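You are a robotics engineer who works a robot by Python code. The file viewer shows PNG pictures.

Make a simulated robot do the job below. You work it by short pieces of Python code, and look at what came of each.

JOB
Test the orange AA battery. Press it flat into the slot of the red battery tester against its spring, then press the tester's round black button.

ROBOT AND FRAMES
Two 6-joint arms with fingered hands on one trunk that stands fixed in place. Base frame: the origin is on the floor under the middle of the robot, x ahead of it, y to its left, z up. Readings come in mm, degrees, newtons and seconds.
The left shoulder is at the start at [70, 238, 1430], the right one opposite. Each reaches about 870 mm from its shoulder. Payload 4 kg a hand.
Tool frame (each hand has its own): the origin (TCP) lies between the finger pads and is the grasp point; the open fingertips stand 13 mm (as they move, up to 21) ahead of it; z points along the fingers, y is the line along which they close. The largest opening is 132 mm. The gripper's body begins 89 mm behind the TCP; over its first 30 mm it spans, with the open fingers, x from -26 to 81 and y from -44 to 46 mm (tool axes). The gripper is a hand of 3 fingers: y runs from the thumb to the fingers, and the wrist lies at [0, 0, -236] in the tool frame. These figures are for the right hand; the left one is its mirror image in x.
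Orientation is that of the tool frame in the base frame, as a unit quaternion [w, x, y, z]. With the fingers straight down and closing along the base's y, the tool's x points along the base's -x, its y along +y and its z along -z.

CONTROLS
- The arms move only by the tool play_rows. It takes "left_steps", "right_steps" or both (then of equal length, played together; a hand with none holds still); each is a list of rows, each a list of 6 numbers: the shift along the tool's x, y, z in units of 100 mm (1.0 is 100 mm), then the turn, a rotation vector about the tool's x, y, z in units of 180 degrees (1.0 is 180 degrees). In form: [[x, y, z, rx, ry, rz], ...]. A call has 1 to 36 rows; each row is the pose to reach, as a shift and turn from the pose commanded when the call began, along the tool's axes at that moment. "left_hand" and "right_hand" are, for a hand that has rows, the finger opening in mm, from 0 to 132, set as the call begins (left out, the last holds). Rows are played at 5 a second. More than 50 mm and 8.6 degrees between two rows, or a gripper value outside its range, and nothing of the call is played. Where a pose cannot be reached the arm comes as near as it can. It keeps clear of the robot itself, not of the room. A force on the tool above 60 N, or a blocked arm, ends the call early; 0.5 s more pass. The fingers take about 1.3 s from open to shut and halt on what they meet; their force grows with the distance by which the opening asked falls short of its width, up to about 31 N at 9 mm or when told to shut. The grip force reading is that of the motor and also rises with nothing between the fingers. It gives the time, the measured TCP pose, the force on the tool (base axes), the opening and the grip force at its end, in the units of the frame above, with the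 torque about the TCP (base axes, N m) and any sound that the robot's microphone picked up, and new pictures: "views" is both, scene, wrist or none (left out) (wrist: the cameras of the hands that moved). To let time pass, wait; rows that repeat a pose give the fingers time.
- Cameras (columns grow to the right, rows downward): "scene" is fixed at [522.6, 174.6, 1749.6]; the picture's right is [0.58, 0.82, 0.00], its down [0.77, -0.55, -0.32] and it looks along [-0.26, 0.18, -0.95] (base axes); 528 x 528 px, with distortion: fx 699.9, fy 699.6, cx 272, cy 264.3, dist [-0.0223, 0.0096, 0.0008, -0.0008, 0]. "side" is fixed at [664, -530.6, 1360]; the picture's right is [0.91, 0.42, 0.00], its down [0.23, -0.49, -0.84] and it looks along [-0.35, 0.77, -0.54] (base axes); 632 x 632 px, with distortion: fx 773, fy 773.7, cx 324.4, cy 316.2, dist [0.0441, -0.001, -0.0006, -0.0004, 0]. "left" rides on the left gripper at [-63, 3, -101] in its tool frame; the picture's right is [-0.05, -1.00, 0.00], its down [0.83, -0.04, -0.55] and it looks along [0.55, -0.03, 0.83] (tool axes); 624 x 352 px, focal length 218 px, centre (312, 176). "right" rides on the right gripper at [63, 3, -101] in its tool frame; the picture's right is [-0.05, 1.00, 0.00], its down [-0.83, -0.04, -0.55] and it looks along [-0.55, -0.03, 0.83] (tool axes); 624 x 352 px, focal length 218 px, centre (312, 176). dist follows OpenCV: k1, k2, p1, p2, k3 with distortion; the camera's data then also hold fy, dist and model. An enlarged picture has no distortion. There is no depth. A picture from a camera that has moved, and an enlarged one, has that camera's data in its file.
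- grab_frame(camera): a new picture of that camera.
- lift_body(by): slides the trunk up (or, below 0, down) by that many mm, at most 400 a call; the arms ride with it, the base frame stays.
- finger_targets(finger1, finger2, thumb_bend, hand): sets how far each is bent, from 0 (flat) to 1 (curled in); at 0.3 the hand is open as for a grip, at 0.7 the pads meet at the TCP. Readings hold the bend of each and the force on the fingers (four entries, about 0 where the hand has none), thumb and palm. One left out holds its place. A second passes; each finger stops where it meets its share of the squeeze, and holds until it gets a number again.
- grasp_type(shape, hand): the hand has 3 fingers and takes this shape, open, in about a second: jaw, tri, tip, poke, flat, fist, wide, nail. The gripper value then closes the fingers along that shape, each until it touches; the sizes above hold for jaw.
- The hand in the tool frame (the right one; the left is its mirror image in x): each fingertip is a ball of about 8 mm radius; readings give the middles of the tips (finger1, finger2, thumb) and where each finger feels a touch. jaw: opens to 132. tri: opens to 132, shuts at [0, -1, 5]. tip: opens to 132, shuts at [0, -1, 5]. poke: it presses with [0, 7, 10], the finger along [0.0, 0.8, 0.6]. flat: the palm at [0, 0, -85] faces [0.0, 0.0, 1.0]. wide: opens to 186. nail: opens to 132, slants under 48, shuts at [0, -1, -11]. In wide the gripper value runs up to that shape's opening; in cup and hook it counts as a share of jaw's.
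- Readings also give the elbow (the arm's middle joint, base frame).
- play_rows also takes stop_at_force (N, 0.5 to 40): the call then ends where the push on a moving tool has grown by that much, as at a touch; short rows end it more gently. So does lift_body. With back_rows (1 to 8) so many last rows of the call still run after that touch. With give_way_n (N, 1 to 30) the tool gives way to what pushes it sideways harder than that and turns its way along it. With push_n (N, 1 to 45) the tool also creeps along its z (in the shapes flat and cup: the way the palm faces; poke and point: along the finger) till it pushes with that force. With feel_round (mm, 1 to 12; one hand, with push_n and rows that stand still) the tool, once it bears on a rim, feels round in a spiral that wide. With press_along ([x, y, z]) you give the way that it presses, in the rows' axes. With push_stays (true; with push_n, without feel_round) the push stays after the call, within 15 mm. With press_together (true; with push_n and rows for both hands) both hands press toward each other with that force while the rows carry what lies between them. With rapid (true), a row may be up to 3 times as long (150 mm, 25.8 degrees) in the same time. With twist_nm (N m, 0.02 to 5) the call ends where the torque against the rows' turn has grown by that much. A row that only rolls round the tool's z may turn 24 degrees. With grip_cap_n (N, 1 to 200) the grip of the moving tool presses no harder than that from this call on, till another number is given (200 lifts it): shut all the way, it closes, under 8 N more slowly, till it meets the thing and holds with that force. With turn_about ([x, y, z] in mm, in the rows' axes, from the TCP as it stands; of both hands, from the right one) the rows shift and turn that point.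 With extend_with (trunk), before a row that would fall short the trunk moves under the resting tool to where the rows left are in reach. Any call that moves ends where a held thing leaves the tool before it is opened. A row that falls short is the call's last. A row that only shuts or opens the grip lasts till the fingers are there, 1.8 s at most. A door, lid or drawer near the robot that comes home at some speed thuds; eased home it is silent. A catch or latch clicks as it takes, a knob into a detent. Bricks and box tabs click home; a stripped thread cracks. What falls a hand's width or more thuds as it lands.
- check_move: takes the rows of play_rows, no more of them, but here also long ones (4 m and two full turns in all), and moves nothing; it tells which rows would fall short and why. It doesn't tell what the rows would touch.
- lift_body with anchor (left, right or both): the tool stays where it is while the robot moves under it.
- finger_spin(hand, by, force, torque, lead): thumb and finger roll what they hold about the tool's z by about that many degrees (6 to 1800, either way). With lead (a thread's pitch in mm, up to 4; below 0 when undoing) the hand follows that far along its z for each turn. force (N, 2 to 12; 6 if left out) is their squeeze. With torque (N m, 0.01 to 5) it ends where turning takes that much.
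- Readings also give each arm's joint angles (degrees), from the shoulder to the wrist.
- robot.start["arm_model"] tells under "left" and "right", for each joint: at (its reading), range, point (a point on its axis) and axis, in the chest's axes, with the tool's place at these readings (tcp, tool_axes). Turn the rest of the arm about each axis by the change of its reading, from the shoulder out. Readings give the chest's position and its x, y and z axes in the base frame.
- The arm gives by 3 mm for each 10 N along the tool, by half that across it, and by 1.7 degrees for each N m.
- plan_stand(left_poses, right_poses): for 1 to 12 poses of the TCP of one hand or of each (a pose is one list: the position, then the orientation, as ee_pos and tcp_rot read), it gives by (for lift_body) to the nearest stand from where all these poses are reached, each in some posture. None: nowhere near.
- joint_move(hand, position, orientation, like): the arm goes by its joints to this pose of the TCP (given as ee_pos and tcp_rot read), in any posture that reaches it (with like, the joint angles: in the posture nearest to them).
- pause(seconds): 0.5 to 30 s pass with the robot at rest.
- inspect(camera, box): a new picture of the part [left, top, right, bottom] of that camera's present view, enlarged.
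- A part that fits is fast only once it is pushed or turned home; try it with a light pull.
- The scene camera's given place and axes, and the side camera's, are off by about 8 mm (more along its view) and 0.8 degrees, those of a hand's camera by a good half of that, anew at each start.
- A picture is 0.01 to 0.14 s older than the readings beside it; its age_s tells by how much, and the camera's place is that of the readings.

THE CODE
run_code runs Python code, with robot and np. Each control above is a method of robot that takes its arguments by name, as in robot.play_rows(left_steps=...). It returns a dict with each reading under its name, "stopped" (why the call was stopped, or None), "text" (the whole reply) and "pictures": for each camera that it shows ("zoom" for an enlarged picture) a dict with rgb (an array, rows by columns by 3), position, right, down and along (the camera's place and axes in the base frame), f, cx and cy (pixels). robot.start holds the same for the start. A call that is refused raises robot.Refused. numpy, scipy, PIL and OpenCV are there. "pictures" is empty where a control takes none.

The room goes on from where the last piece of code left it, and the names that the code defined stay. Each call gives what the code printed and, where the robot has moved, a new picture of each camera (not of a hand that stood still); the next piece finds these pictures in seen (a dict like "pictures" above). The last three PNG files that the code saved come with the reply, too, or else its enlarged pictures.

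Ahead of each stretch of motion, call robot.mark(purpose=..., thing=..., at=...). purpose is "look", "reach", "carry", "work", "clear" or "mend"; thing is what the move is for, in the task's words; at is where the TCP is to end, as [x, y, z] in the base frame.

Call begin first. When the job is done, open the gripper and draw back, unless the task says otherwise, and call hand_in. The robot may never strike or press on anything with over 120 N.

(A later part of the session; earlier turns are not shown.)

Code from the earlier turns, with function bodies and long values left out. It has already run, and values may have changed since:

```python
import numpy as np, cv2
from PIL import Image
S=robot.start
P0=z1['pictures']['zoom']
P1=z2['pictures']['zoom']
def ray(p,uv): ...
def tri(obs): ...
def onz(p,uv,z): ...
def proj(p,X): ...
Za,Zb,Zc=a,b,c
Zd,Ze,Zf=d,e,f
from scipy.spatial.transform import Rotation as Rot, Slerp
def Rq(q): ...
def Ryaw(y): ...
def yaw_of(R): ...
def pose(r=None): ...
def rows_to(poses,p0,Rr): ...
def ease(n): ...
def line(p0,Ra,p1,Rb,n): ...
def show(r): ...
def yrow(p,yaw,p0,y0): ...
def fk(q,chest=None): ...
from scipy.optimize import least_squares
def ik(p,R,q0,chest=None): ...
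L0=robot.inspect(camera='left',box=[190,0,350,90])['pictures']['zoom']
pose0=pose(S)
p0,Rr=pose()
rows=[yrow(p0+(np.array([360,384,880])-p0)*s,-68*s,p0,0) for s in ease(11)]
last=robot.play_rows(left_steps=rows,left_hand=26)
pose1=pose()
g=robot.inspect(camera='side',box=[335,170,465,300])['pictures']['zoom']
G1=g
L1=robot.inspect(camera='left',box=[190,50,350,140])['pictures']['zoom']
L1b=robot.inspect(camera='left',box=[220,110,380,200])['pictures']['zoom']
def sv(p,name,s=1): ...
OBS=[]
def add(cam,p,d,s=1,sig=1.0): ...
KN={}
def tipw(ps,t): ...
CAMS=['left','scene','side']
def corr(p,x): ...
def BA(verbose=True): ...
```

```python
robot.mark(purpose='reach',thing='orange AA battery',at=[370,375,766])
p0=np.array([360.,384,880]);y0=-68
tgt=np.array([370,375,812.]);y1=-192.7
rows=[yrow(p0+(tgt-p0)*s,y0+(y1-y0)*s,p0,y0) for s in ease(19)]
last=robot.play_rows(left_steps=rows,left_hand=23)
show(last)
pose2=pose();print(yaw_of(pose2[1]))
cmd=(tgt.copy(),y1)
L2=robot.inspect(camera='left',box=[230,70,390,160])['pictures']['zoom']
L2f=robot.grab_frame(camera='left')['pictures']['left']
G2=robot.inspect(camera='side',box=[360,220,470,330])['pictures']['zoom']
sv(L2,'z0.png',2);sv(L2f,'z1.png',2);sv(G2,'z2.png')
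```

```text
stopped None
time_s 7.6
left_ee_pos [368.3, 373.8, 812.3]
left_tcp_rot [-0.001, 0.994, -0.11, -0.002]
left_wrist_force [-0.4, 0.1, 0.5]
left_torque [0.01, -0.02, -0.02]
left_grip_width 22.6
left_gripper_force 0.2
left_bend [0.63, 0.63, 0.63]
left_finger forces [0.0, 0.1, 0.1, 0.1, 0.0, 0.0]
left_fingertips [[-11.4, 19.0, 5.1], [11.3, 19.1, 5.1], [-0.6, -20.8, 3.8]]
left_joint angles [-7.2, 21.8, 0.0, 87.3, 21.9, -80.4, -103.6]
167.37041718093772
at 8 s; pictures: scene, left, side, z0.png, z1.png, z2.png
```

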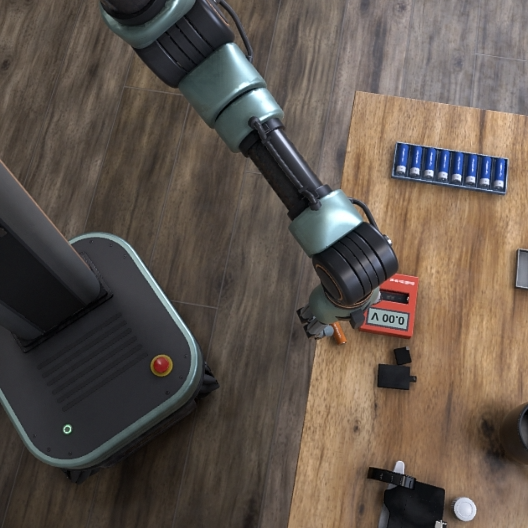

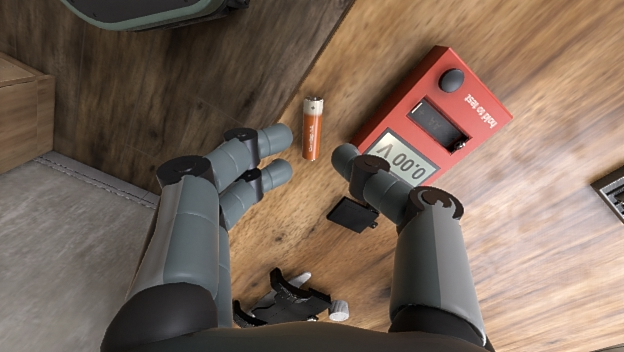

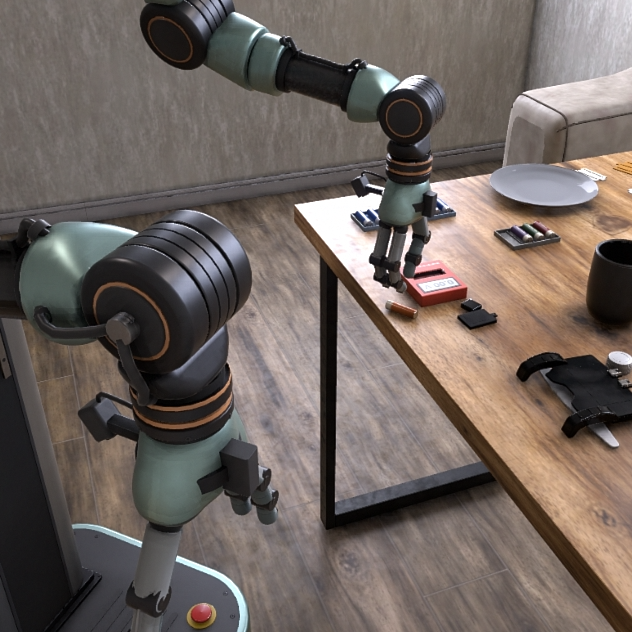

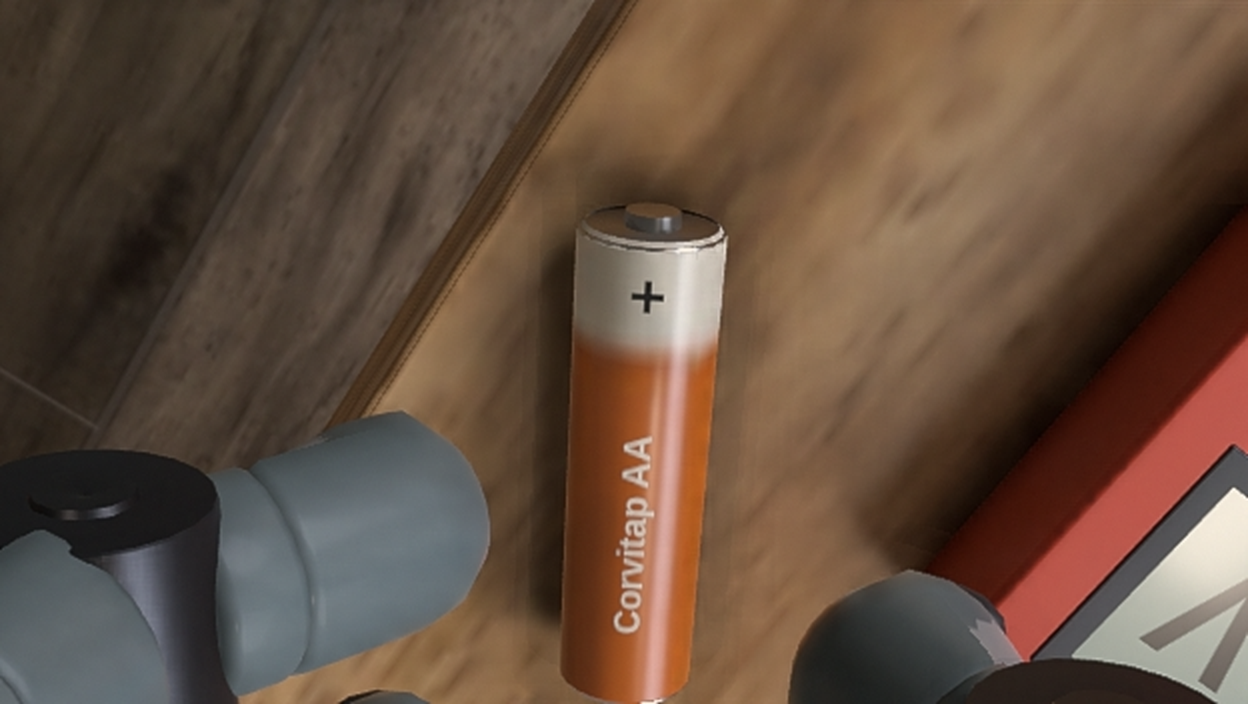

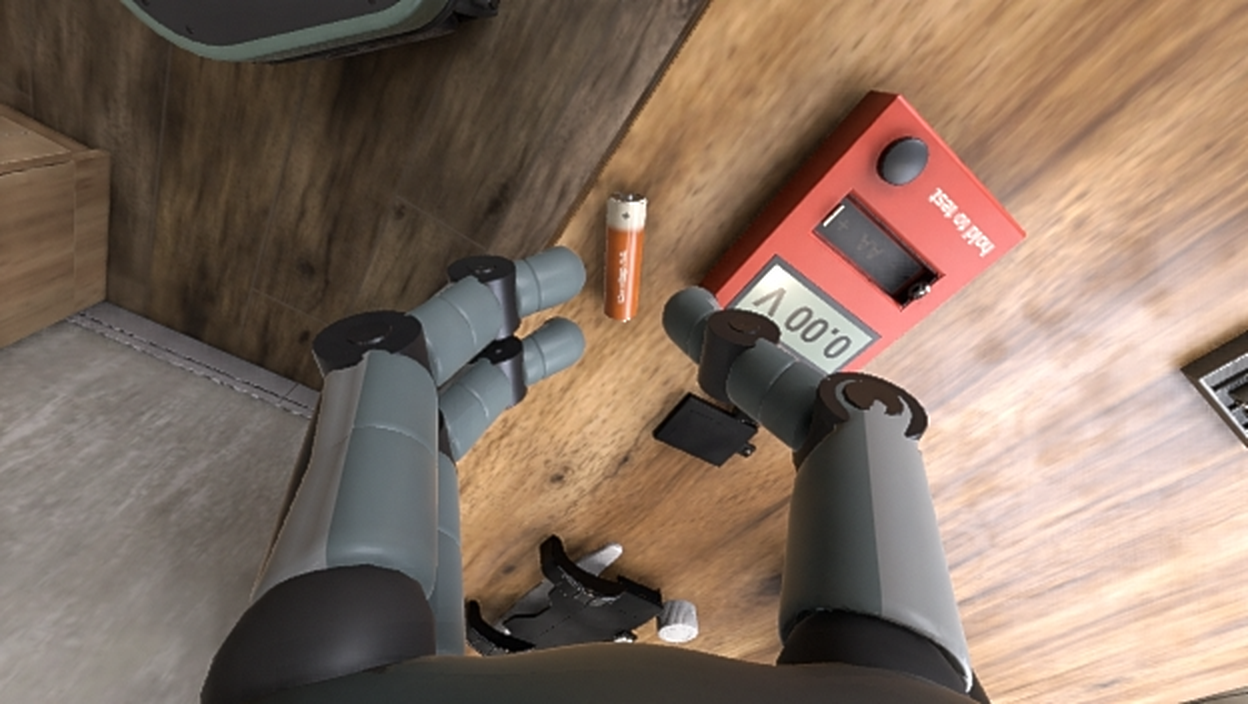

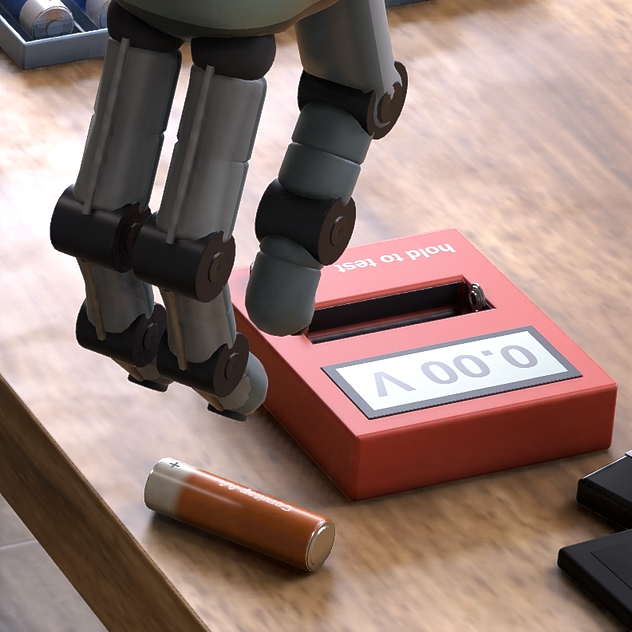

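```python
L2t=robot.inspect(camera='left',box=[340,40,530,170])['pictures']['zoom']
L2s=robot.inspect(camera='left',box=[385,90,490,160])['pictures']['zoom']
L2b=robot.inspect(camera='left',box=[240,90,400,190])['pictures']['zoom']
sv(L2t,'z0.png',2);sv(L2s,'z1.png',2);sv(L2b,'z2.png',2)
```

```text
at 8 s; pictures: z0.png, z1.png, z2.png
```

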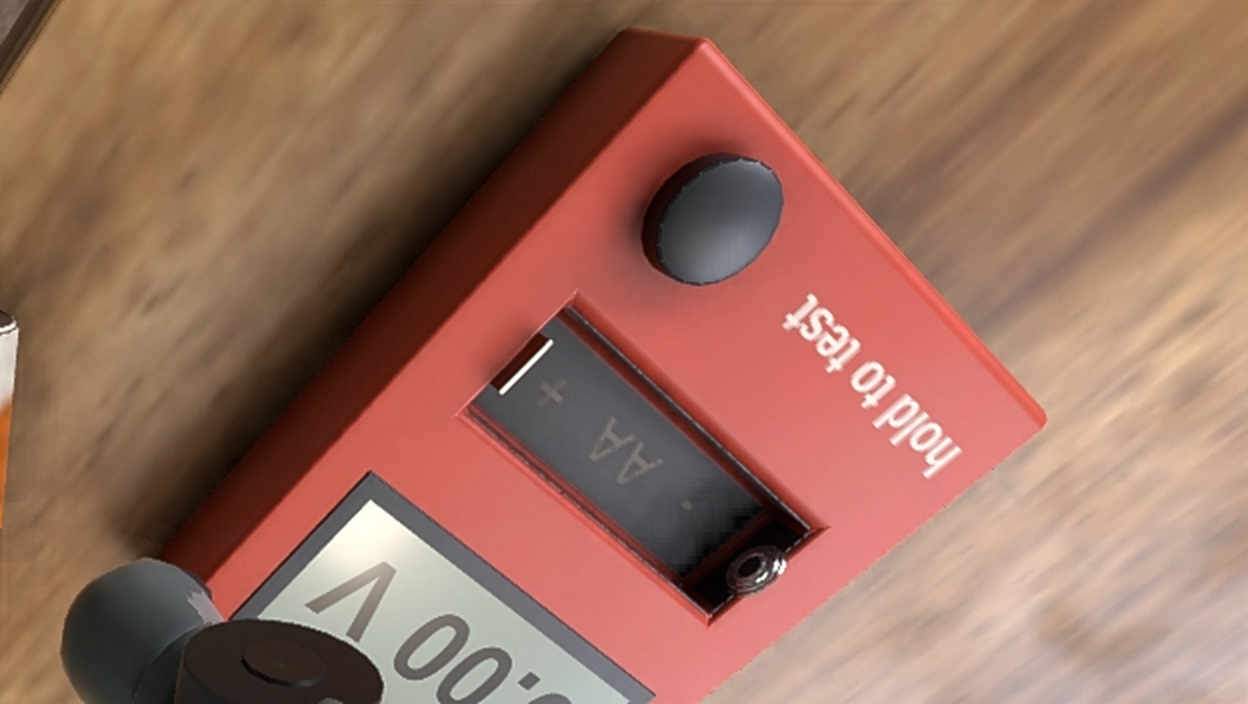

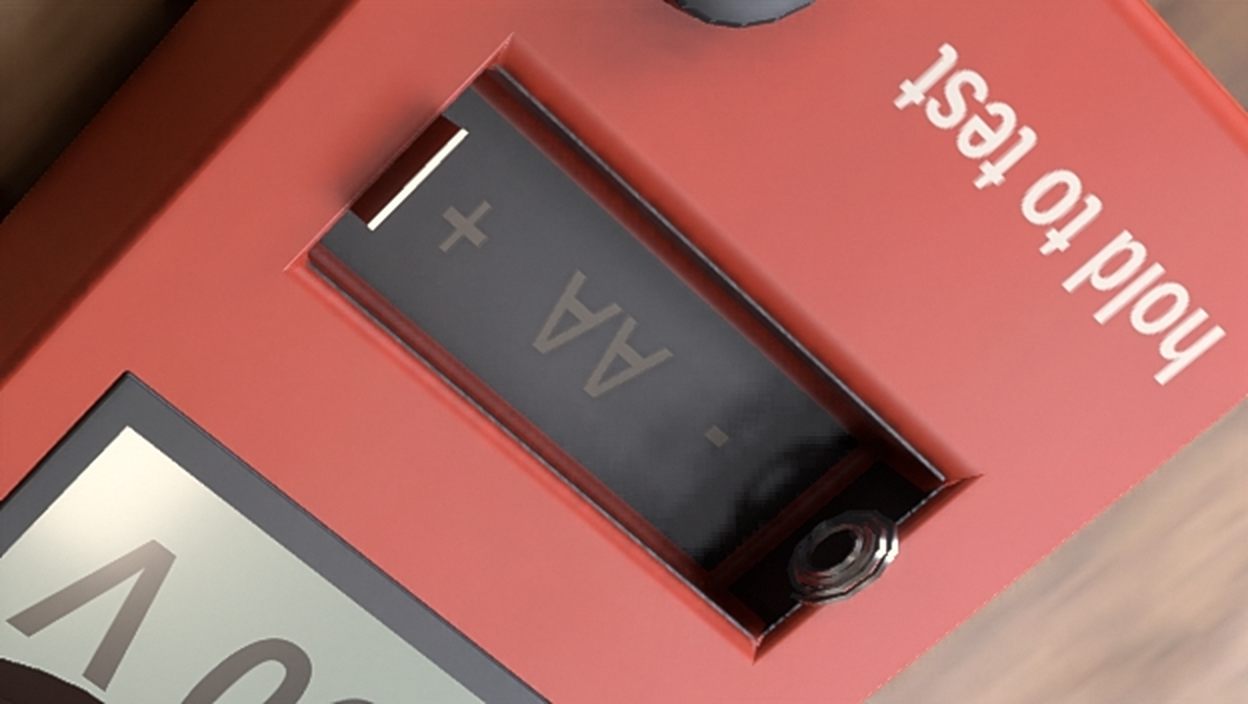

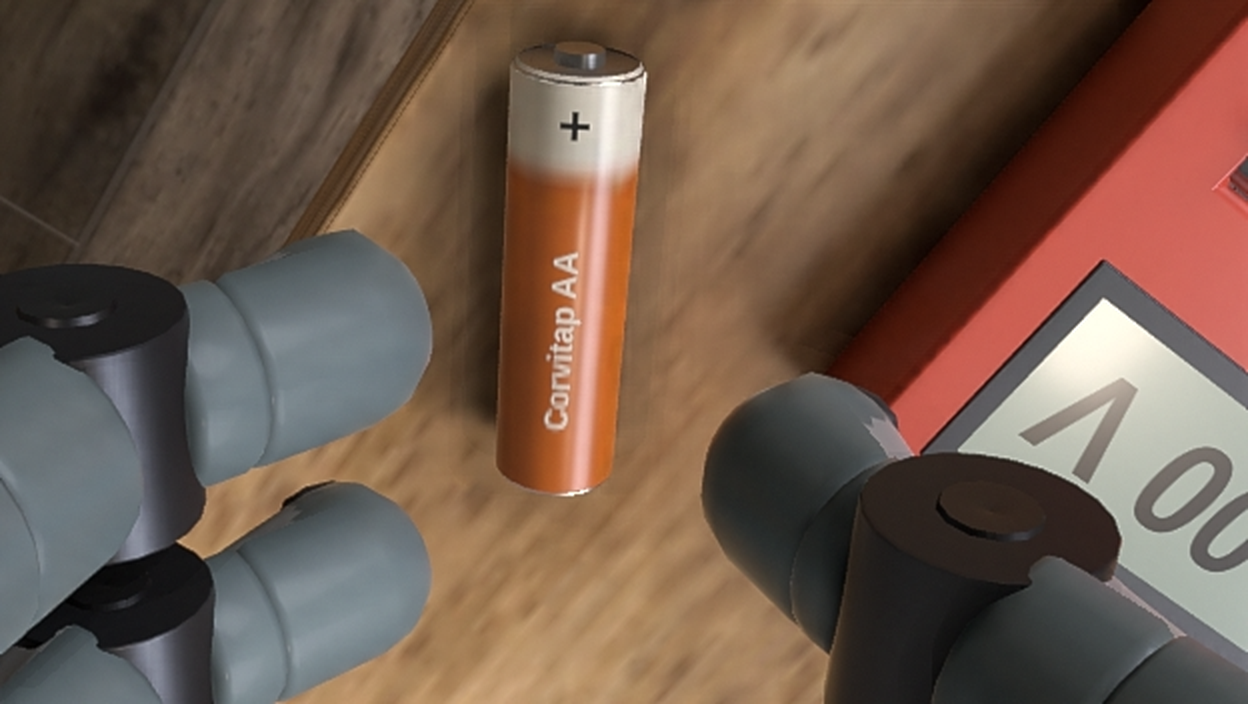

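```python
OBS[:]=[o for o in OBS if not (o[0]=='side' and o[2]=='B' and o[1] is P1)]
add('left',L2t,{'A':(706,39),'Ab':(628,28),'B':(1047,422),'sPB':(576,290),'sMB':(830,527),'sMD':(707,626),'sPD':(454,417),'f+':(551,393),'f-':(687,506),'dP':(371,470),'dPi':(371,499),'dot':(525,681),'btn':(720,219)},2)
add('left',L2s,{'sPB':(513,33),'sMB':(984,475),'sMD':(754,661),'sPD':(284,271),'f+':(464,226),'f-':(717,436),'dP':(128,370),'dPi':(128,427),'plB':(466,131),'plD':(371,229),'spr':(835,548)},2)
add('side',Za,{'plB':(117,319),'plD':(147,347),'spr':(510,292)},1,2)
add('scene',Zb,{'plB':(85,202),'spr':(430,297)},1,3)
add('side',P1,{'Ab':(115,222)},1,2)
add('left',L2,{'bat+':(647,297)},2)
add('left',L2b,{'bat+':(575,126)},2)
KN['t2_th']=tipw(pose2,[0,-20.3,4])
add('side',G2,{'t2_th':(278,303)},1,4)
C,X,E=BA()
```

```text
left [0.5, 3.87, -6.25, -0.63, 0.11, -0.04]
scene [-2.43, -2.48, -6.05, 0.25, -0.77, 0.05]
side [-2.74, -1.32, 5.3, -0.41, 0.26, 0.2]
E [[-0.12, -0.08, 0.07, 0.01, -0.01, -0.04], [-0.02, 0.06, 0.04, -0.04, 0.01, -0.03], [0.15, 0.06, -0.15, 0.01, 0.0, 0.07]]
A [330.2 466.  770. ]
Ab [330.3 466.7 750.5]
B [382.9 518.5 769.7]
C [446.4 454.7 770.7]
Cb [446.8 454.7 751.5]
D [394.1 401.6 771.2]
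Db [394.2 402.5 751.8]
bat+ [353.6 379.4 765.3]
btn [348.7 468.6 775.1]
cube [456.  442.4 759.1]
dC [437.4 454.9 770.8]
dD [393.9 411.4 770.7]
dDi [393.8 415.2 772.1]
dM [417.9 474.2 771.1]
dP [374.4 430.8 771. ]
dPi [378.4 430.7 771.7]
dot [411.9 454.7 770.3]
f+ [371.2 457.4 762.1]
f- [391.5 478.6 761.8]
plB [360.2 451.8 773.2]
plD [365.8 446.1 773.6]
sMB [393.5 493.4 770.6]
sMD [406.9 479.7 770.5]
sPB [355.1 455.2 770.7]
sPD [368.8 441.4 770.9]
spr [399.1 485.2 768.5]
rms 1.319763885429173 [('scene', 'dot', [-0.0, -18.2]), ('scene', 'D', [2.3, 0.1])]
at 8 s; pictures: none, as the robot has not moved
```

```python
OBS[:]=[o for o in OBS if not (o[0]=='scene' and o[2]=='dot')]
C,X,E=BA(False)
def cam(p,name='left',useE=True):
    c=C[name].copy()
    if name=='left' and useE: c=c+E.get(tuple(np.round(p['position'],1)),0)
    return corr(p,c)
h=lambda uv,s=2:(np.array(uv,float)+.5)/s-.5
zb=758.0
for nm,p,pp in [('L0',L0,[(1046,259),(1122,283),(962,567),(1037,588),(995,587)]),('L1',L1,[(752,100),(690,200),(1052,352),(990,437),(1031,405)]),('L2b',L2b,[(497,462),(612,466),(511,66),(647,70),(580,48)])]:
    W=[onz(cam(p),h(u),zb) for u in pp]
    m=(W[0]+W[1])/2;pl=(W[2]+W[3])/2
    print(nm,'minus',m,'plusbody',pl,'nub',W[4],'dia',np.linalg.norm(W[0]-W[1]).round(1),np.linalg.norm(W[2]-W[3]).round(1),'len',np.linalg.norm(m-W[4]).round(1),'ang',np.degrees(np.arctan2(*(m-pl)[[1,0]])).round(1))
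sc=np.mean([X[k] for k in ['sPB','sPD','sMB','sMD']],0)
u=(X['sMB']+X['sMD']-X['sPB']-X['sPD']);u[2]=0;u/=np.linalg.norm(u);v=np.array([-u[1],u[0],0])
print(sc,np.degrees(np.arctan2(u[1],u[0])))
def sl(P): d=np.array(P)-sc;return np.array([d@u,d@v,d[2]])
for k in X: print(k,sl(X[k]))
for nm,uv in {'iMB':(944,481),'iMD':(757,641),'iPB':(492,66),'iPD':(308,254)}.items(): print(nm,sl(onz(cam(L2s),h(uv),sc[2]-1.3)))
for nm,uv in {'fMB':(858,441),'fMD':(708,571)}.items(): print(nm,sl(onz(cam(L2s),h(uv),762)))
```

```text
L0 minus [395.9 369.6 758. ] plusbody [349.  380.3 758. ] nub [347.4 381.  758. ] dia 13.1 14.0 len 49.8 ang -12.9
L1 minus [395.7 369.9 758. ] plusbody [349.  380.6 758. ] nub [347.2 381.2 758. ] dia 14.1 13.7 len 49.9 ang -12.9
L2b minus [395.5 370.  758. ] plusbody [349.9 380.5 758. ] nub [348.  380.9 758. ] dia 13.9 14.1 len 48.8 ang -13.0
[381.1 467.5 770.6] 45.040605570206836
A [-37.   35.   -0.6]
Ab [-36.4  35.4 -20.2]
B [37.4 34.7 -0.9]
C [ 37.1 -55.3   0.1]
Cb [ 37.4 -55.5 -19.2]
D [-37.5 -55.8   0.6]
Db [-36.7 -55.2 -18.8]
bat+ [-81.8 -42.8  -5.3]
btn [-22.   23.7   4.4]
cube [ 35.2 -70.8 -11.6]
dC [ 30.9 -48.8   0.1]
dD [-30.6 -48.7   0.1]
dDi [-27.9 -45.9   1.4]
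dM [ 30.8 -21.4   0.4]
dP [-30.7 -21.2   0.4]
dPi [-27.9 -24.    1.1]
dot [ 12.5 -30.7   0.4]
f+ [-14.1  -0.1  -8.5]
f- [15.3  0.5 -8.8]
plB [-25.8   3.7   2.5]
plD [-26.   -4.3   2.9]
sMB [27.2  9.6 -0.1]
sMD [27.  -9.6 -0.2]
sPB [-27.1   9.7   0. ]
sPD [-27.1  -9.7   0.2]
spr [25.3 -0.2 -2.1]
t1_f1 [-59.9 -62.2 105.6]
t1_f2 [-50.6 -40.1 105.6]
t1_th [-95.2 -34.3 106.7]
t0_f1 [-23.3  16.3 208.4]
t0_f2 [-40.3  33.3 208.4]
t0_th [-137.2  -80.5  209.1]
t2_th [-58.2 -46.3  37.7]
iMB [26.3  7.8 -1.3]
iMD [26.7 -8.5 -1.3]
iPB [-25.7   7.8  -1.3]
iPD [-25.8  -8.   -1.3]
fMB [24.4  6.5 -8.6]
fMD [24.5 -7.  -8.6]
at 8 s; pictures: none, as the robot has not moved
```

```python
def rel(tp,tR,n,ref=None,lin=False):
    p0,Rr=ref or pose()
    if lin:
        sl_=Slerp([0,1],Rot.from_matrix([Rr,tR]))
        path=[(p0+(np.array(tp)-p0)*s,sl_(min(s,1)).as_matrix()) for s in np.arange(1,n+1)/n]
    else: path=line(p0,Rr,tp,tR,n)
    return rows_to(path,p0,Rr)
robot.mark(purpose='reach',thing='orange AA battery',at=[367.4,374.9,765.5])
last=robot.play_rows(left_steps=rel([367.4,374.9,765.5],Ryaw(167.1),8),stop_at_force=3)
show(last)
pose3=pose()
L3=robot.inspect(camera='left',box=[230,100,390,220])['pictures']['zoom']
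G3=robot.inspect(camera='side',box=[365,255,455,345])['pictures']['zoom']
sv(L3,'z0.png',2);sv(G3,'z1.png')
```

```text
stopped None
time_s 9.9
left_ee_pos [368.2, 375.4, 766.7]
left_tcp_rot [0.004, 0.994, -0.114, 0.0]
left_wrist_force [-0.4, -0.4, -0.3]
left_torque [0.02, 0.02, -0.03]
left_grip_width 22.6
left_gripper_force 0.1
left_bend [0.63, 0.63, 0.63]
left_finger forces [0.0, 0.1, 0.1, 0.1, 0.0, 0.1]
left_fingertips [[-11.4, 19.0, 5.1], [11.3, 19.1, 5.1], [-0.6, -20.8, 3.8]]
left_joint angles [-4.6, 19.0, 0.0, 76.2, 20.2, -72.4, -107.8]
at 10 s; pictures: scene, left, side, z0.png, z1.png
```

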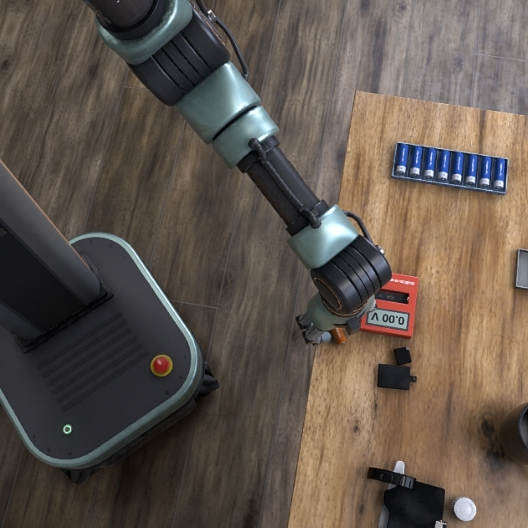

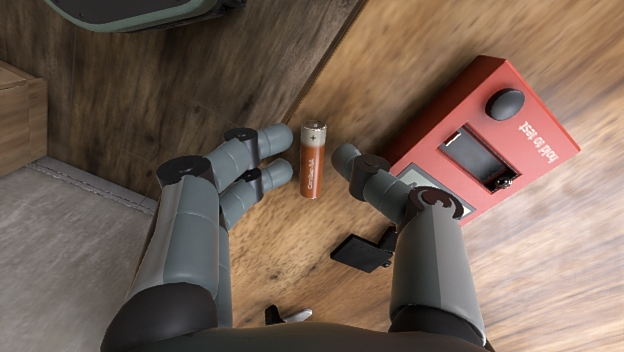

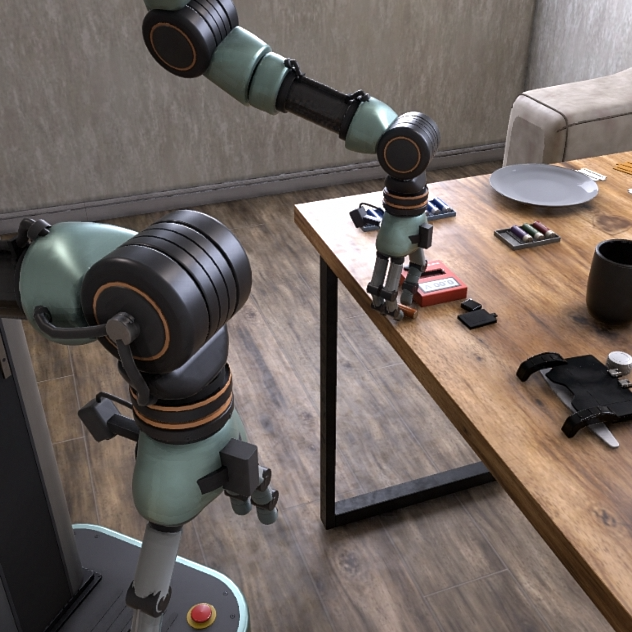

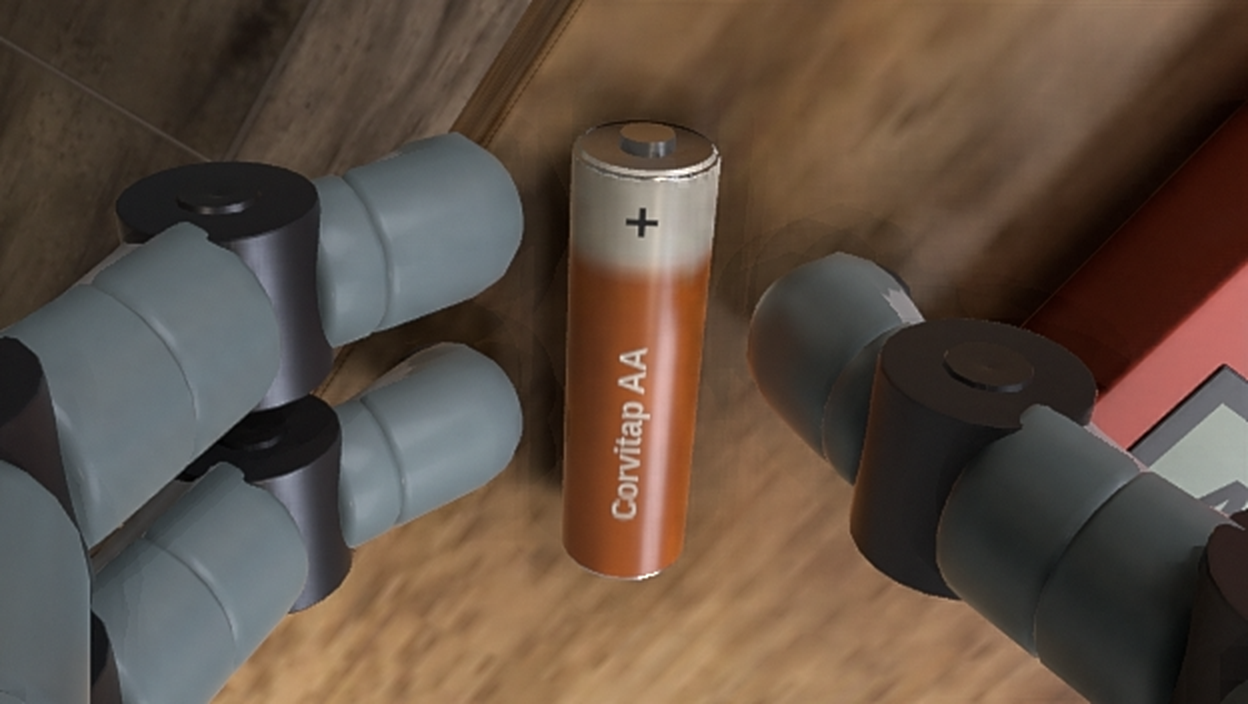

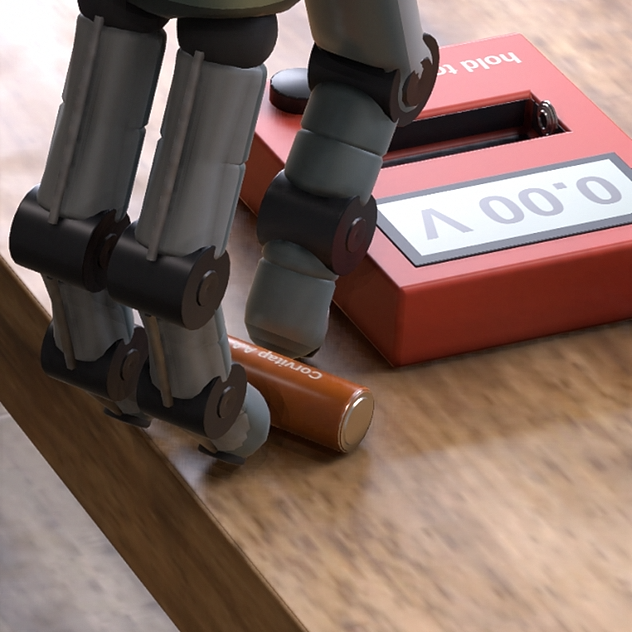

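```python
L3s=robot.inspect(camera='left',box=[410,80,570,200])['pictures']['zoom']
sv(L3s,'z0.png',2)
print('bat+ pred',proj(cam(L3),X['bat+'])*2+.5,' seen (641,222)')
for k in ['sPB','sMB','sMD','sPD','btn','plB','plD','spr']: print(k,proj(cam(L3s),X[k])*2+.5)
for t in [[0,-20.3,4],[-12,19.2,5],[12,19.2,5]]:
    print(tipw(pose3,t),proj(cam(G3,'side'),tipw(pose3,t)),proj(cam(L3),tipw(pose3,t))*2)
print(proj(cam(G3,'side'),[395.8,369.8,758.1]))
```

```text
bat+ pred [646.2 234.6]  seen (641,222)
sPB [505.2 252.2]
sMB [835.8 567.3]
sMD [641.2 691.6]
sPD [307.  425.3]
btn [748.1 164.3]
plB [465.7 328.2]
plD [383.3 400.6]
spr [709.2 612.3]
[372.8 395.1 762.5] [290.8 316.2] [833.8 371.8]
[352.2 359.4 761.8] [136.7 381.4] [433.6 237.4]
[375.5 353.9 761.9] [235.8 420.2] [441.4 447.4]
[355.5 419.4]
at 10 s; pictures: z0.png
```

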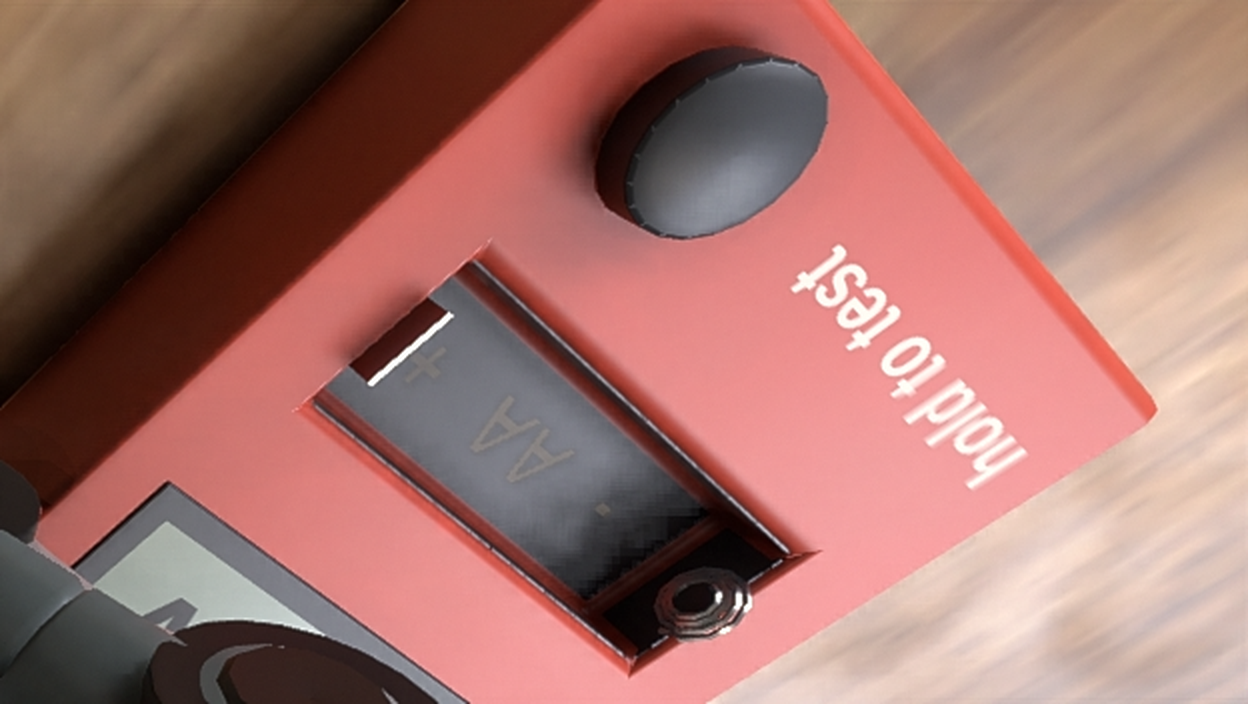

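```python
add('left',L3s,{'sPB':(490,239),'sMB':(823,550),'sMD':(630,677),'sPD':(293,410),'plB':(451,314),'plD':(369,384),'spr':(696,596),'btn':(728,148),'B':(1158,412),'dP':(168,481),'dPi':(167,520),'f+':(425,365),'f-':(603,511)},2)
add('left',L3,{'bat+':(641,222),'dP':(1225,364),'dPi':(1223,403)},2)
import inspect as _i
ESIG=np.array([.5,.5,.5,.2,.2,.2])
def BA(verbose=True):
    names=sorted({o[2] for o in OBS if o[2] not in KN})
    X0=[tri([(o[1],o[3]) for o in OBS if o[2]==n])[0] for n in names]
    lp=sorted({tuple(np.round(o[1]['position'],1)) for o in OBS if o[0]=='left'})
    nl=len(lp)
    pics=[];idx=[]
    for o in OBS:
        for j,q in enumerate(pics):
            if q[1] is o[1]: idx.append(j);break
        else: pics.append((o[0],o[1]));idx.append(len(pics)-1)
    def res(x,det=False):
        C={c:x[6*i:6*i+6] for i,c in enumerate(CAMS)}
        E=x[18:18+6*nl].reshape(-1,6)
        X=dict(zip(names,x[18+6*nl:].reshape(-1,3)));X.update(KN)
        cp=[corr(p,C[c]+(E[lp.index(tuple(np.round(p['position'],1)))] if c=='left' else 0)) for c,p in pics]
        r=[(proj(cp[j],X[n])-uv)/s for j,(c,p,n,uv,s) in zip(idx,OBS)]
        if det: return C,X,np.array(r),dict(zip(lp,E))
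        pr=[C['left']/[3,3,3,.35,.35,.35],C['scene']/[6,6,10,.6,.6,.6],C['side']/[6,6,10,.6,.6,.6],(E/ESIG).ravel()]
        return np.concatenate(r+pr)
    s=least_squares(res,np.r_[np.zeros(18+6*nl),np.ravel(X0)],loss='soft_l1',f_scale=2)
    C,X,r,E=res(s.x,True)
    if verbose:
        for c in C: print(c,np.round(C[c],2).tolist())
        for k,e in E.items(): print('E',k,np.round(e,2).tolist())
        for n in names: print(n,X[n])
        print('rms',np.sqrt((r**2).mean()),[(o[0],o[2],np.round(e,1).tolist()) for o,e in zip(OBS,r) if np.abs(e).max()>1.8])
    return C,X,E
C,X,E=BA()
print(last['chest position'],last['chest axes'])
for q,ps in [([-11.7,30.6,0,101.6,30,-88.4,28.1],pose1),([-7.2,21.8,0,87.3,21.9,-80.4,-103.6],pose2),(last['left_joint angles'],pose3)]:
    a_,b_=fk(q);print(a_-ps[0],np.round(np.degrees(Rot.from_matrix(b_@ps[1].T).as_rotvec()),2).tolist(), np.round(ps[1][:,2],4).tolist())
```

```text
left [0.7, 4.38, -7.1, -0.55, 0.07, -0.06]
scene [-2.66, -1.95, -11.49, 0.28, -0.8, 0.05]
side [-2.84, -1.49, 0.24, -0.46, 0.24, 0.19]
E (np.float64(304.8), np.float64(387.1), np.float64(864.7)) [0.24, 0.5, -0.37, -0.06, -0.03, 0.05]
E (np.float64(307.5), np.float64(386.1), np.float64(913.6)) [-0.36, -0.41, 0.41, 0.02, -0.03, -0.13]
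E (np.float64(385.5), np.float64(328.0), np.float64(981.9)) [-0.08, -0.19, 0.13, -0.04, 0.08, -0.06]
E (np.float64(402.7), np.float64(392.8), np.float64(1083.3)) [0.21, 0.23, -0.3, -0.06, 0.01, 0.12]
A [329.9 466.4 769.2]
Ab [330.  467.1 749.5]
B [382.9 519.2 768.9]
C [446.8 454.9 770. ]
Cb [447.2 454.9 750.7]
D [394.2 401.5 770.6]
Db [394.3 402.5 751.1]
bat+ [353.5 379.1 764.7]
btn [348.5 469.  774.2]
cube [456.5 442.6 758.4]
dC [437.7 455.1 770.1]
dD [393.9 411.4 770.1]
dDi [393.9 415.2 771.6]
dM [418.1 474.5 770.3]
dP [374.4 430.9 770.3]
dPi [378.4 430.9 770.9]
dot [411.8 454.9 770.2]
f+ [371.2 457.7 761.4]
f- [391.6 479.  761. ]
plB [360.1 452.  772.4]
plD [365.7 446.3 772.7]
sMB [393.5 494.  769.7]
sMD [407.  480.2 769.7]
sPB [354.9 455.4 770. ]
sPD [368.8 441.6 770.1]
spr [399.1 485.7 767.7]
rms 0.5229402089538475 [('scene', 'D', [2.3, 0.0])]
[3.0, 0.7, 1428.5] [[1.0, 0.0, -0.0017], [0.0, 1.0, -0.0005], [0.0017, 0.0005, 1.0]]
[ 0.4 -0.6  0.8] [0.0, -0.17, 0.04] [-0.0028, -0.0005, -1.0]
[1.3 0.2 1.6] [-0.04, -0.2, 0.03] [-0.0038, 0.0024, -1.0]
[-0.6 -0.1 -0. ] [0.23, -0.15, 0.04] [-0.0009, -0.0079, -1.0]
at 10 s; pictures: none, as the robot has not moved
```

```python
last=robot.play_rows(left_steps=[[0,0,0.024,0,0,0]],stop_at_force=3)
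print(last['stopped'],last['left_ee_pos'],last['left_wrist_force'])
last=robot.play_rows(left_steps=[[0,0,0,0,0,0]]*2,left_hand=0,grip_cap_n=10)
show(last);print(last['text'])
pose4=pose()
L4=robot.inspect(camera='left',box=[250,110,380,210])['pictures']['zoom']
G4=robot.inspect(camera='side',box=[365,255,455,345])['pictures']['zoom']
sv(L4,'z0.png',2);sv(G4,'z1.png')
```

```text
stopped in row 1 (left hand): the force on the tool changed by as much as was asked; the commanded pose now lies on the row's line, as far along as the tool got [368.0, 374.6, 764.3] [-0.9, -0.6, 1.1]
stopped None
time_s 12.2
left_ee_pos [369.0, 375.9, 764.6]
left_tcp_rot [0.003, 0.994, -0.113, 0.0]
left_wrist_force [0.1, 0.3, 0.4]
left_torque [0.0, -0.02, -0.03]
left_grip_width 11.9
left_gripper_force 9.8
left_bend [0.67, 0.67, 0.66]
left_finger forces [4.5, 4.4, 0.0, 0.0, 9.2, 0.0]
left_fingertips [[-12.3, 12.8, 4.8], [12.1, 13.3, 5.8], [0.2, -14.4, 2.6]]
left_joint angles [-4.4, 18.9, 0.0, 75.9, 20.2, -72.1, -107.9]
time_s: 12.2
left_ee_pos: [369.0, 375.9, 764.6]
left_tcp_rot: [0.003, 0.994, -0.113, 0.0]
left_wrist_force: [0.1, 0.3, 0.4]
left_mean force: [0.1, 0.37, 1.21]
left_torque: [0.0, -0.02, -0.03]
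left_grip_width: 11.9
left_gripper_force: 9.8
left_shape: jaw
left_bend: [0.67, 0.67, 0.66]
left_finger forces: [4.5, 4.4, 0.0, 0.0, 9.2, 0.0]
left_fingertips: [[-12.3, 12.8, 4.8], [12.1, 13.3, 5.8], [0.2, -14.4, 2.6]]
left_touch: [[-12.1, 6.9, 5.1], [12.6, 7.7, 5.2], [0.0, -8.9, 5.5]]
left_joint angles: [-4.4, 18.9, 0.0, 75.9, 20.2, -72.1, -107.9]
left_elbow: [74.5, 342.9, 1125.7]
right_ee_pos: [434.1, -238.0, 903.1]
right_tcp_rot: [-0.001, 0.0, 1.0, 0.0]
right_wrist_force: [-0.5, 0.1, -0.1]
right_mean force: [-0.04, 0.17, -0.2]
right_torque: [-0.02, -0.01, 0.0]
right_grip_width: 131.9
right_gripper_force: 0.1
right_shape: jaw
right_bend: [0.3, 0.3, 0.3]
right_finger forces: [0.0, 0.0, 0.0, 0.0, 0.1, 0.0]
right_fingertips: [[11.7, 73.6, 4.6], [-12.0, 73.4, 4.7], [0.2, -74.4, 4.2]]
right_joint angles: [2.9, 0.0, 0.0, 97.8, 0.1, -100.6, -90.0]
right_elbow: [117.2, -238.7, 1111.7]
left joints allow a turn about the tool's z of: [60.0, -280.0]
trunk travel left (down, up): [-875.0, 65.0]
chest position: [2.1, 0.2, 1427.9]
chest axes: [[1.0, 0.0, -0.0017], [0.0, 1.0, -0.0006], [0.0017, 0.0006, 1.0]]
at 12 s; pictures: scene, left, side, z0.png, z1.png
```

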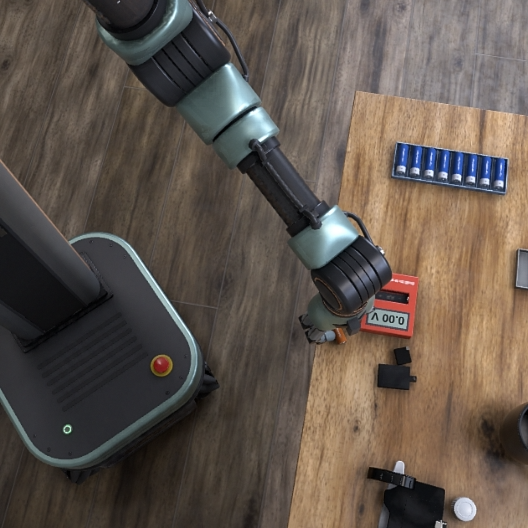

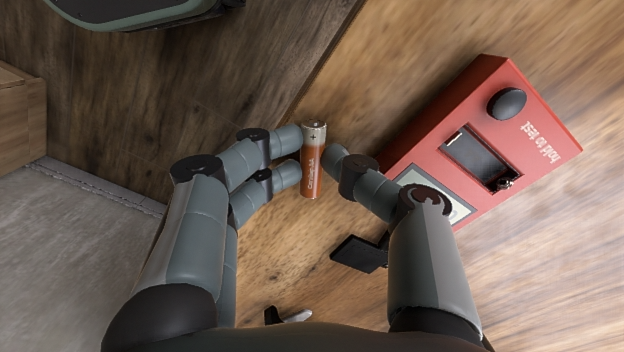

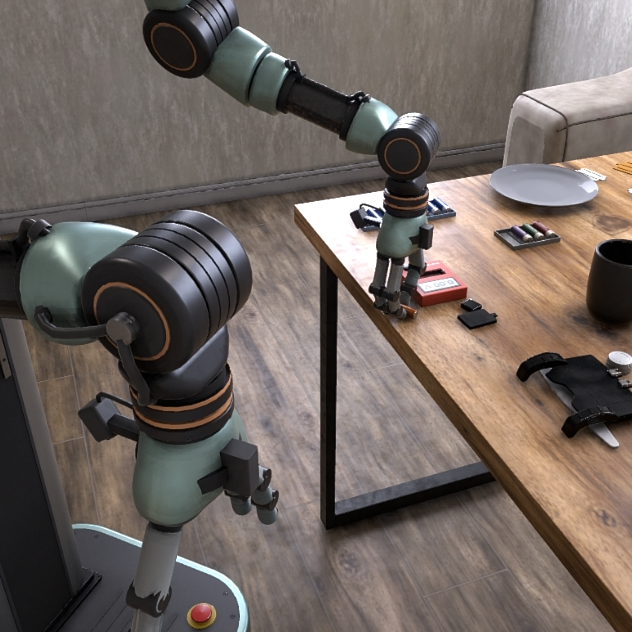

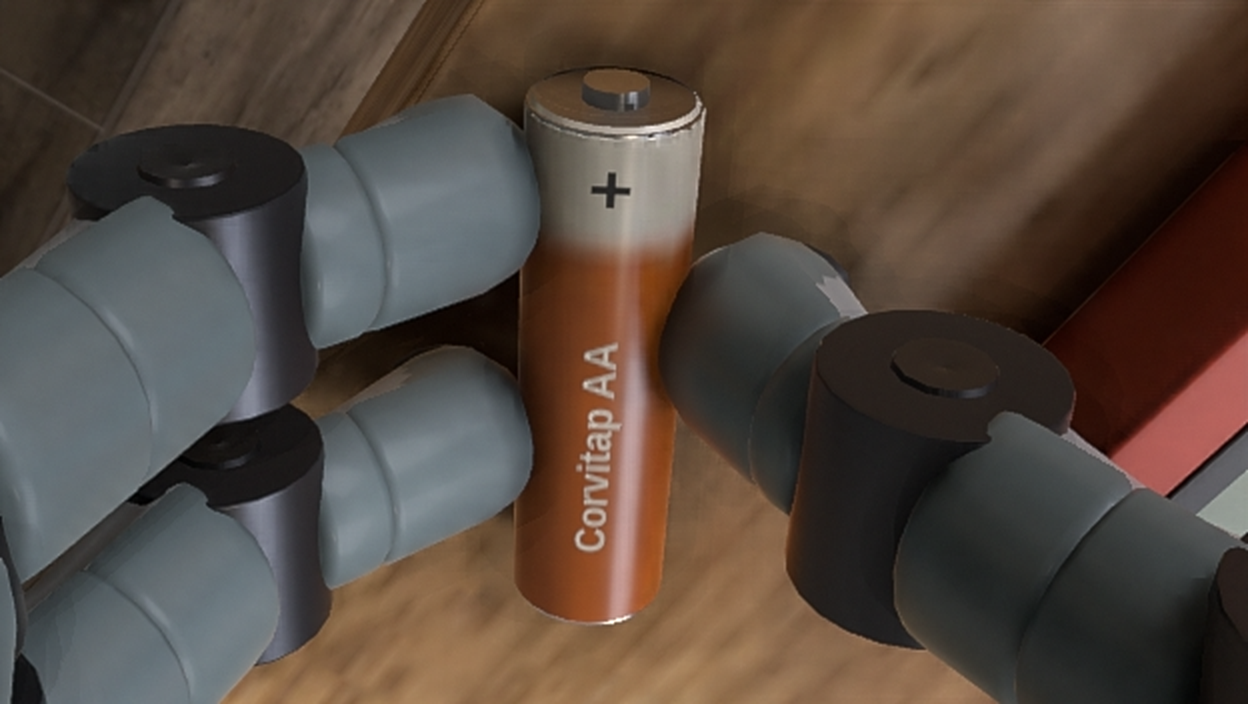

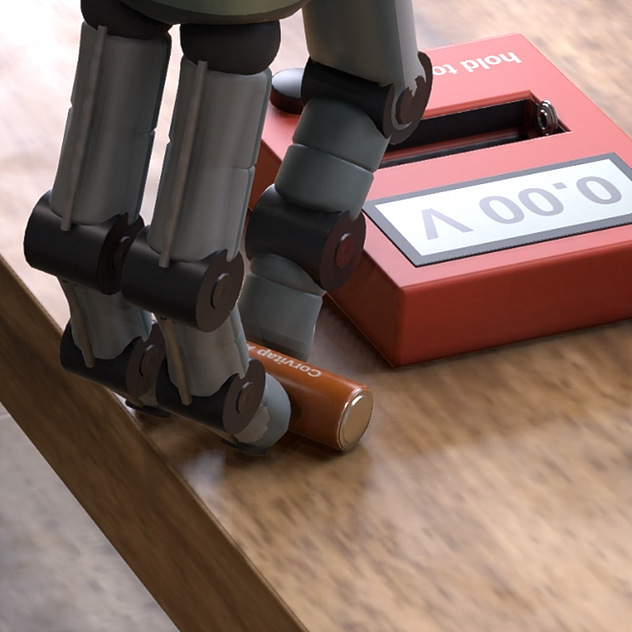

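```python
L4s=robot.inspect(camera='left',box=[410,80,570,200])['pictures']['zoom']
def track(pa,pb,d,win=21):
    ga=cv2.cvtColor(pa['rgb'],cv2.COLOR_RGB2GRAY);gb=cv2.cvtColor(pb['rgb'],cv2.COLOR_RGB2GRAY)
    pts=np.array(list(d.values()),np.float32).reshape(-1,1,2)
    q,st,er=cv2.calcOpticalFlowPyrLK(ga,gb,pts,None,winSize=(win,win),maxLevel=2)
    return {k:q[i,0].astype(float) for i,k in enumerate(d) if st[i]}
d3={o[2]:o[3] for o in OBS if o[1] is L3s}
d4=track(L3s,L4s,d3)
print({k:(d4[k]-d3[k]) for k in d4})
def pnp(obs,x0=None,cname='left',prior=ESIG*2):
    # obs: list of (pic,name,uv)
    def f(e):
        return np.concatenate([proj(corr(p,C[cname]+e),X[n])-uv for p,n,uv in obs]+[0.7*e/prior])
    s=least_squares(f,np.zeros(6),loss='soft_l1');return s.x,np.sqrt(np.mean(s.fun[:-6]**2))
e4,r4=pnp([(L4s,k,uv) for k,uv in d4.items() if k not in('f+','f-')]);print(np.round(e4,2).tolist(),r4)
zb=757.3
for nm,p,pp in [('L0',L0,[(1046,259),(1122,283),(962,567),(1037,588),(995,587)]),('L1',L1,[(752,100),(690,200),(1052,352),(990,437),(1031,405)]),('L2b',L2b,[(497,462),(612,466),(511,66),(647,70),(580,48)]),('L3',L3,[(563,540),(682,545),(573,152),(720,158),(649,133)])]:
    W=[onz(cam(p),h(u_),zb) for u_ in pp]
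    m=(W[0]+W[1])/2;pl=(W[2]+W[3])/2
    print(nm,'minus',m,'plusbody',pl,'nub',W[4],'dia',np.linalg.norm(W[0]-W[1]).round(1),np.linalg.norm(W[2]-W[3]).round(1),'len',np.linalg.norm(m-W[4]).round(1),'ang',np.degrees(np.arctan2(*(m-pl)[[1,0]])).round(1))
c4=corr(L4,C['left']+e4)
W=[onz(c4,h(u_),zb) for u_ in [(515,580),(660,585),(525,102),(705,110),(617,80)]];m=(W[0]+W[1])/2;pl=(W[2]+W[3])/2
print('L4',m,pl,W[4],np.linalg.norm(W[0]-W[1]),np.linalg.norm(W[2]-W[3]),np.degrees(np.arctan2(*(m-pl)[[1,0]])), onz(c4,h((610,190)),764.5))
# silhouette far end of the minus rim (top of rim)
print('minus rim top',onz(c4,h((600,624)),zb+6.7),onz(cam(L3),h((630,579)),zb+6.7),onz(cam(L2b),h((560,495)),zb+6.7))
```

```text
{'sPB': array([ 3.6, -1.5]), 'sMB': array([5.3, 0.7]), 'sMD': array([3. , 1.9]), 'sPD': array([1.2, 0.8]), 'plB': array([ 3.1, -0.3]), 'plD': array([2.3, 0.2]), 'spr': array([3.8, 1.1]), 'btn': array([4.8, 1.1]), 'B': array([7.2, 0.3]), 'dP': array([1. , 0.6]), 'dPi': array([0.9, 1.2]), 'f+': array([ 2.8, -0.3]), 'f-': array([ 1.6, -0.3])}
[1.06, -0.09, -1.36, -0.06, -0.2, -0.03] 0.6588772606388971
L0 minus [395.9 369.3 757.3] plusbody [348.8 380.1 757.3] nub [347.2 380.8 757.3] dia 13.1 14.1 len 50.1 ang -12.9
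L1 minus [395.9 369.7 757.3] plusbody [348.9 380.4 757.3] nub [347.  381.  757.3] dia 14.1 13.8 len 50.1 ang -12.8
L2b minus [395.7 369.6 757.3] plusbody [349.8 380.2 757.3] nub [347.8 380.6 757.3] dia 14.0 14.2 len 49.1 ang -13.0
L3 minus [396.1 369.6 757.3] plusbody [350.1 380.3 757.3] nub [348.  380.9 757.3] dia 13.8 14.0 len 49.5 ang -13.1
L4 [396.1 370.  757.3] [349.4 380.8 757.3] [347.3 381.3 757.3] 13.947058783447757 14.140026311929917 -12.955231433138781 [353.2 379.7 764.5]
minus rim top [395.8 371.4 764. ] [396.1 370.6 764. ] [396.2 370.2 764. ]
at 12 s; pictures: 043_zoom.png
```

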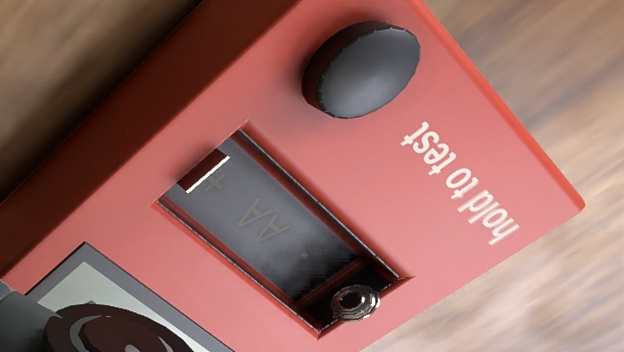

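```python
def tocam(c,P): d=np.array(P)-c['position'];return np.array([d@c['right'],d@c['down'],d@c['along']])
def fromcam(c,q): return c['position']+q[0]*c['right']+q[1]*c['down']+q[2]*c['along']
Bm=tocam(c4,[396.1,370.0,757.3]);Bp=tocam(c4,[347.3,381.3,757.3])
sc=np.mean([X[k] for k in ['sPB','sPD','sMB','sMD']],0)
u=(X['sMB']+X['sMD']-X['sPB']-X['sPD']);u[2]=0;u/=np.linalg.norm(u);v=np.array([-u[1],u[0],0])
ya=np.degrees(np.arctan2(u[1],u[0]));print(sc,ya)
robot.mark(purpose='carry',thing='orange AA battery',at=[379.5,465,784])
p0=np.array([368.5,375.4,764.5]);Ra=pose4[1];y0=167.05;y1=180+ya
tg=np.array([379.5,465.0,793.])
path=[(p0+[0,0,dz],Ra) for dz in (4,12,22)]
n=11
sl_=Slerp([0,1],Rot.from_matrix([Ra,Ryaw(y1)]))
for i,s in enumerate(ease(n)):
    t=(i+1)/n
    p=p0+(tg-p0)*(3*t*t-2*t**3);p[2]=np.interp(t,[0,.09,.2,.4,.65,1],[786.5,795,801,804,802,793])
    path.append((p,sl_(min(s,1)).as_matrix()))
last=robot.play_rows(left_steps=rows_to(path,p0,Ra))
show(last)
pose5=pose()
L5=robot.inspect(camera='left',box=[250,110,380,210])['pictures']['zoom']
L5w=robot.inspect(camera='left',box=[200,70,420,230])['pictures']['zoom']
G5=robot.inspect(camera='side',box=[390,230,465,305])['pictures']['zoom']
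sv(L5,'z0.png',2);sv(L5w,'z1.png',2);sv(G5,'z2.png')
```

```text
[381.1 467.8 769.9] 45.14152877157544
stopped None
time_s 15.5
left_ee_pos [379.5, 465.6, 794.1]
left_tcp_rot [-0.002, 0.923, 0.385, 0.003]
left_wrist_force [-0.8, 0.1, 0.0]
left_torque [-0.02, -0.01, 0.04]
left_grip_width 10.7
left_gripper_force 9.9
left_bend [0.67, 0.67, 0.67]
left_finger forces [4.4, 4.4, 0.0, 0.0, 8.2, 0.0]
left_fingertips [[-12.3, 12.8, 4.8], [12.1, 13.3, 5.8], [0.5, -13.7, 4.3]]
left_joint angles [-2.0, 30.1, 0.0, 71.7, 31.4, -71.9, -54.2]
at 15 s; pictures: scene, left, side, z0.png, z1.png, z2.png
```

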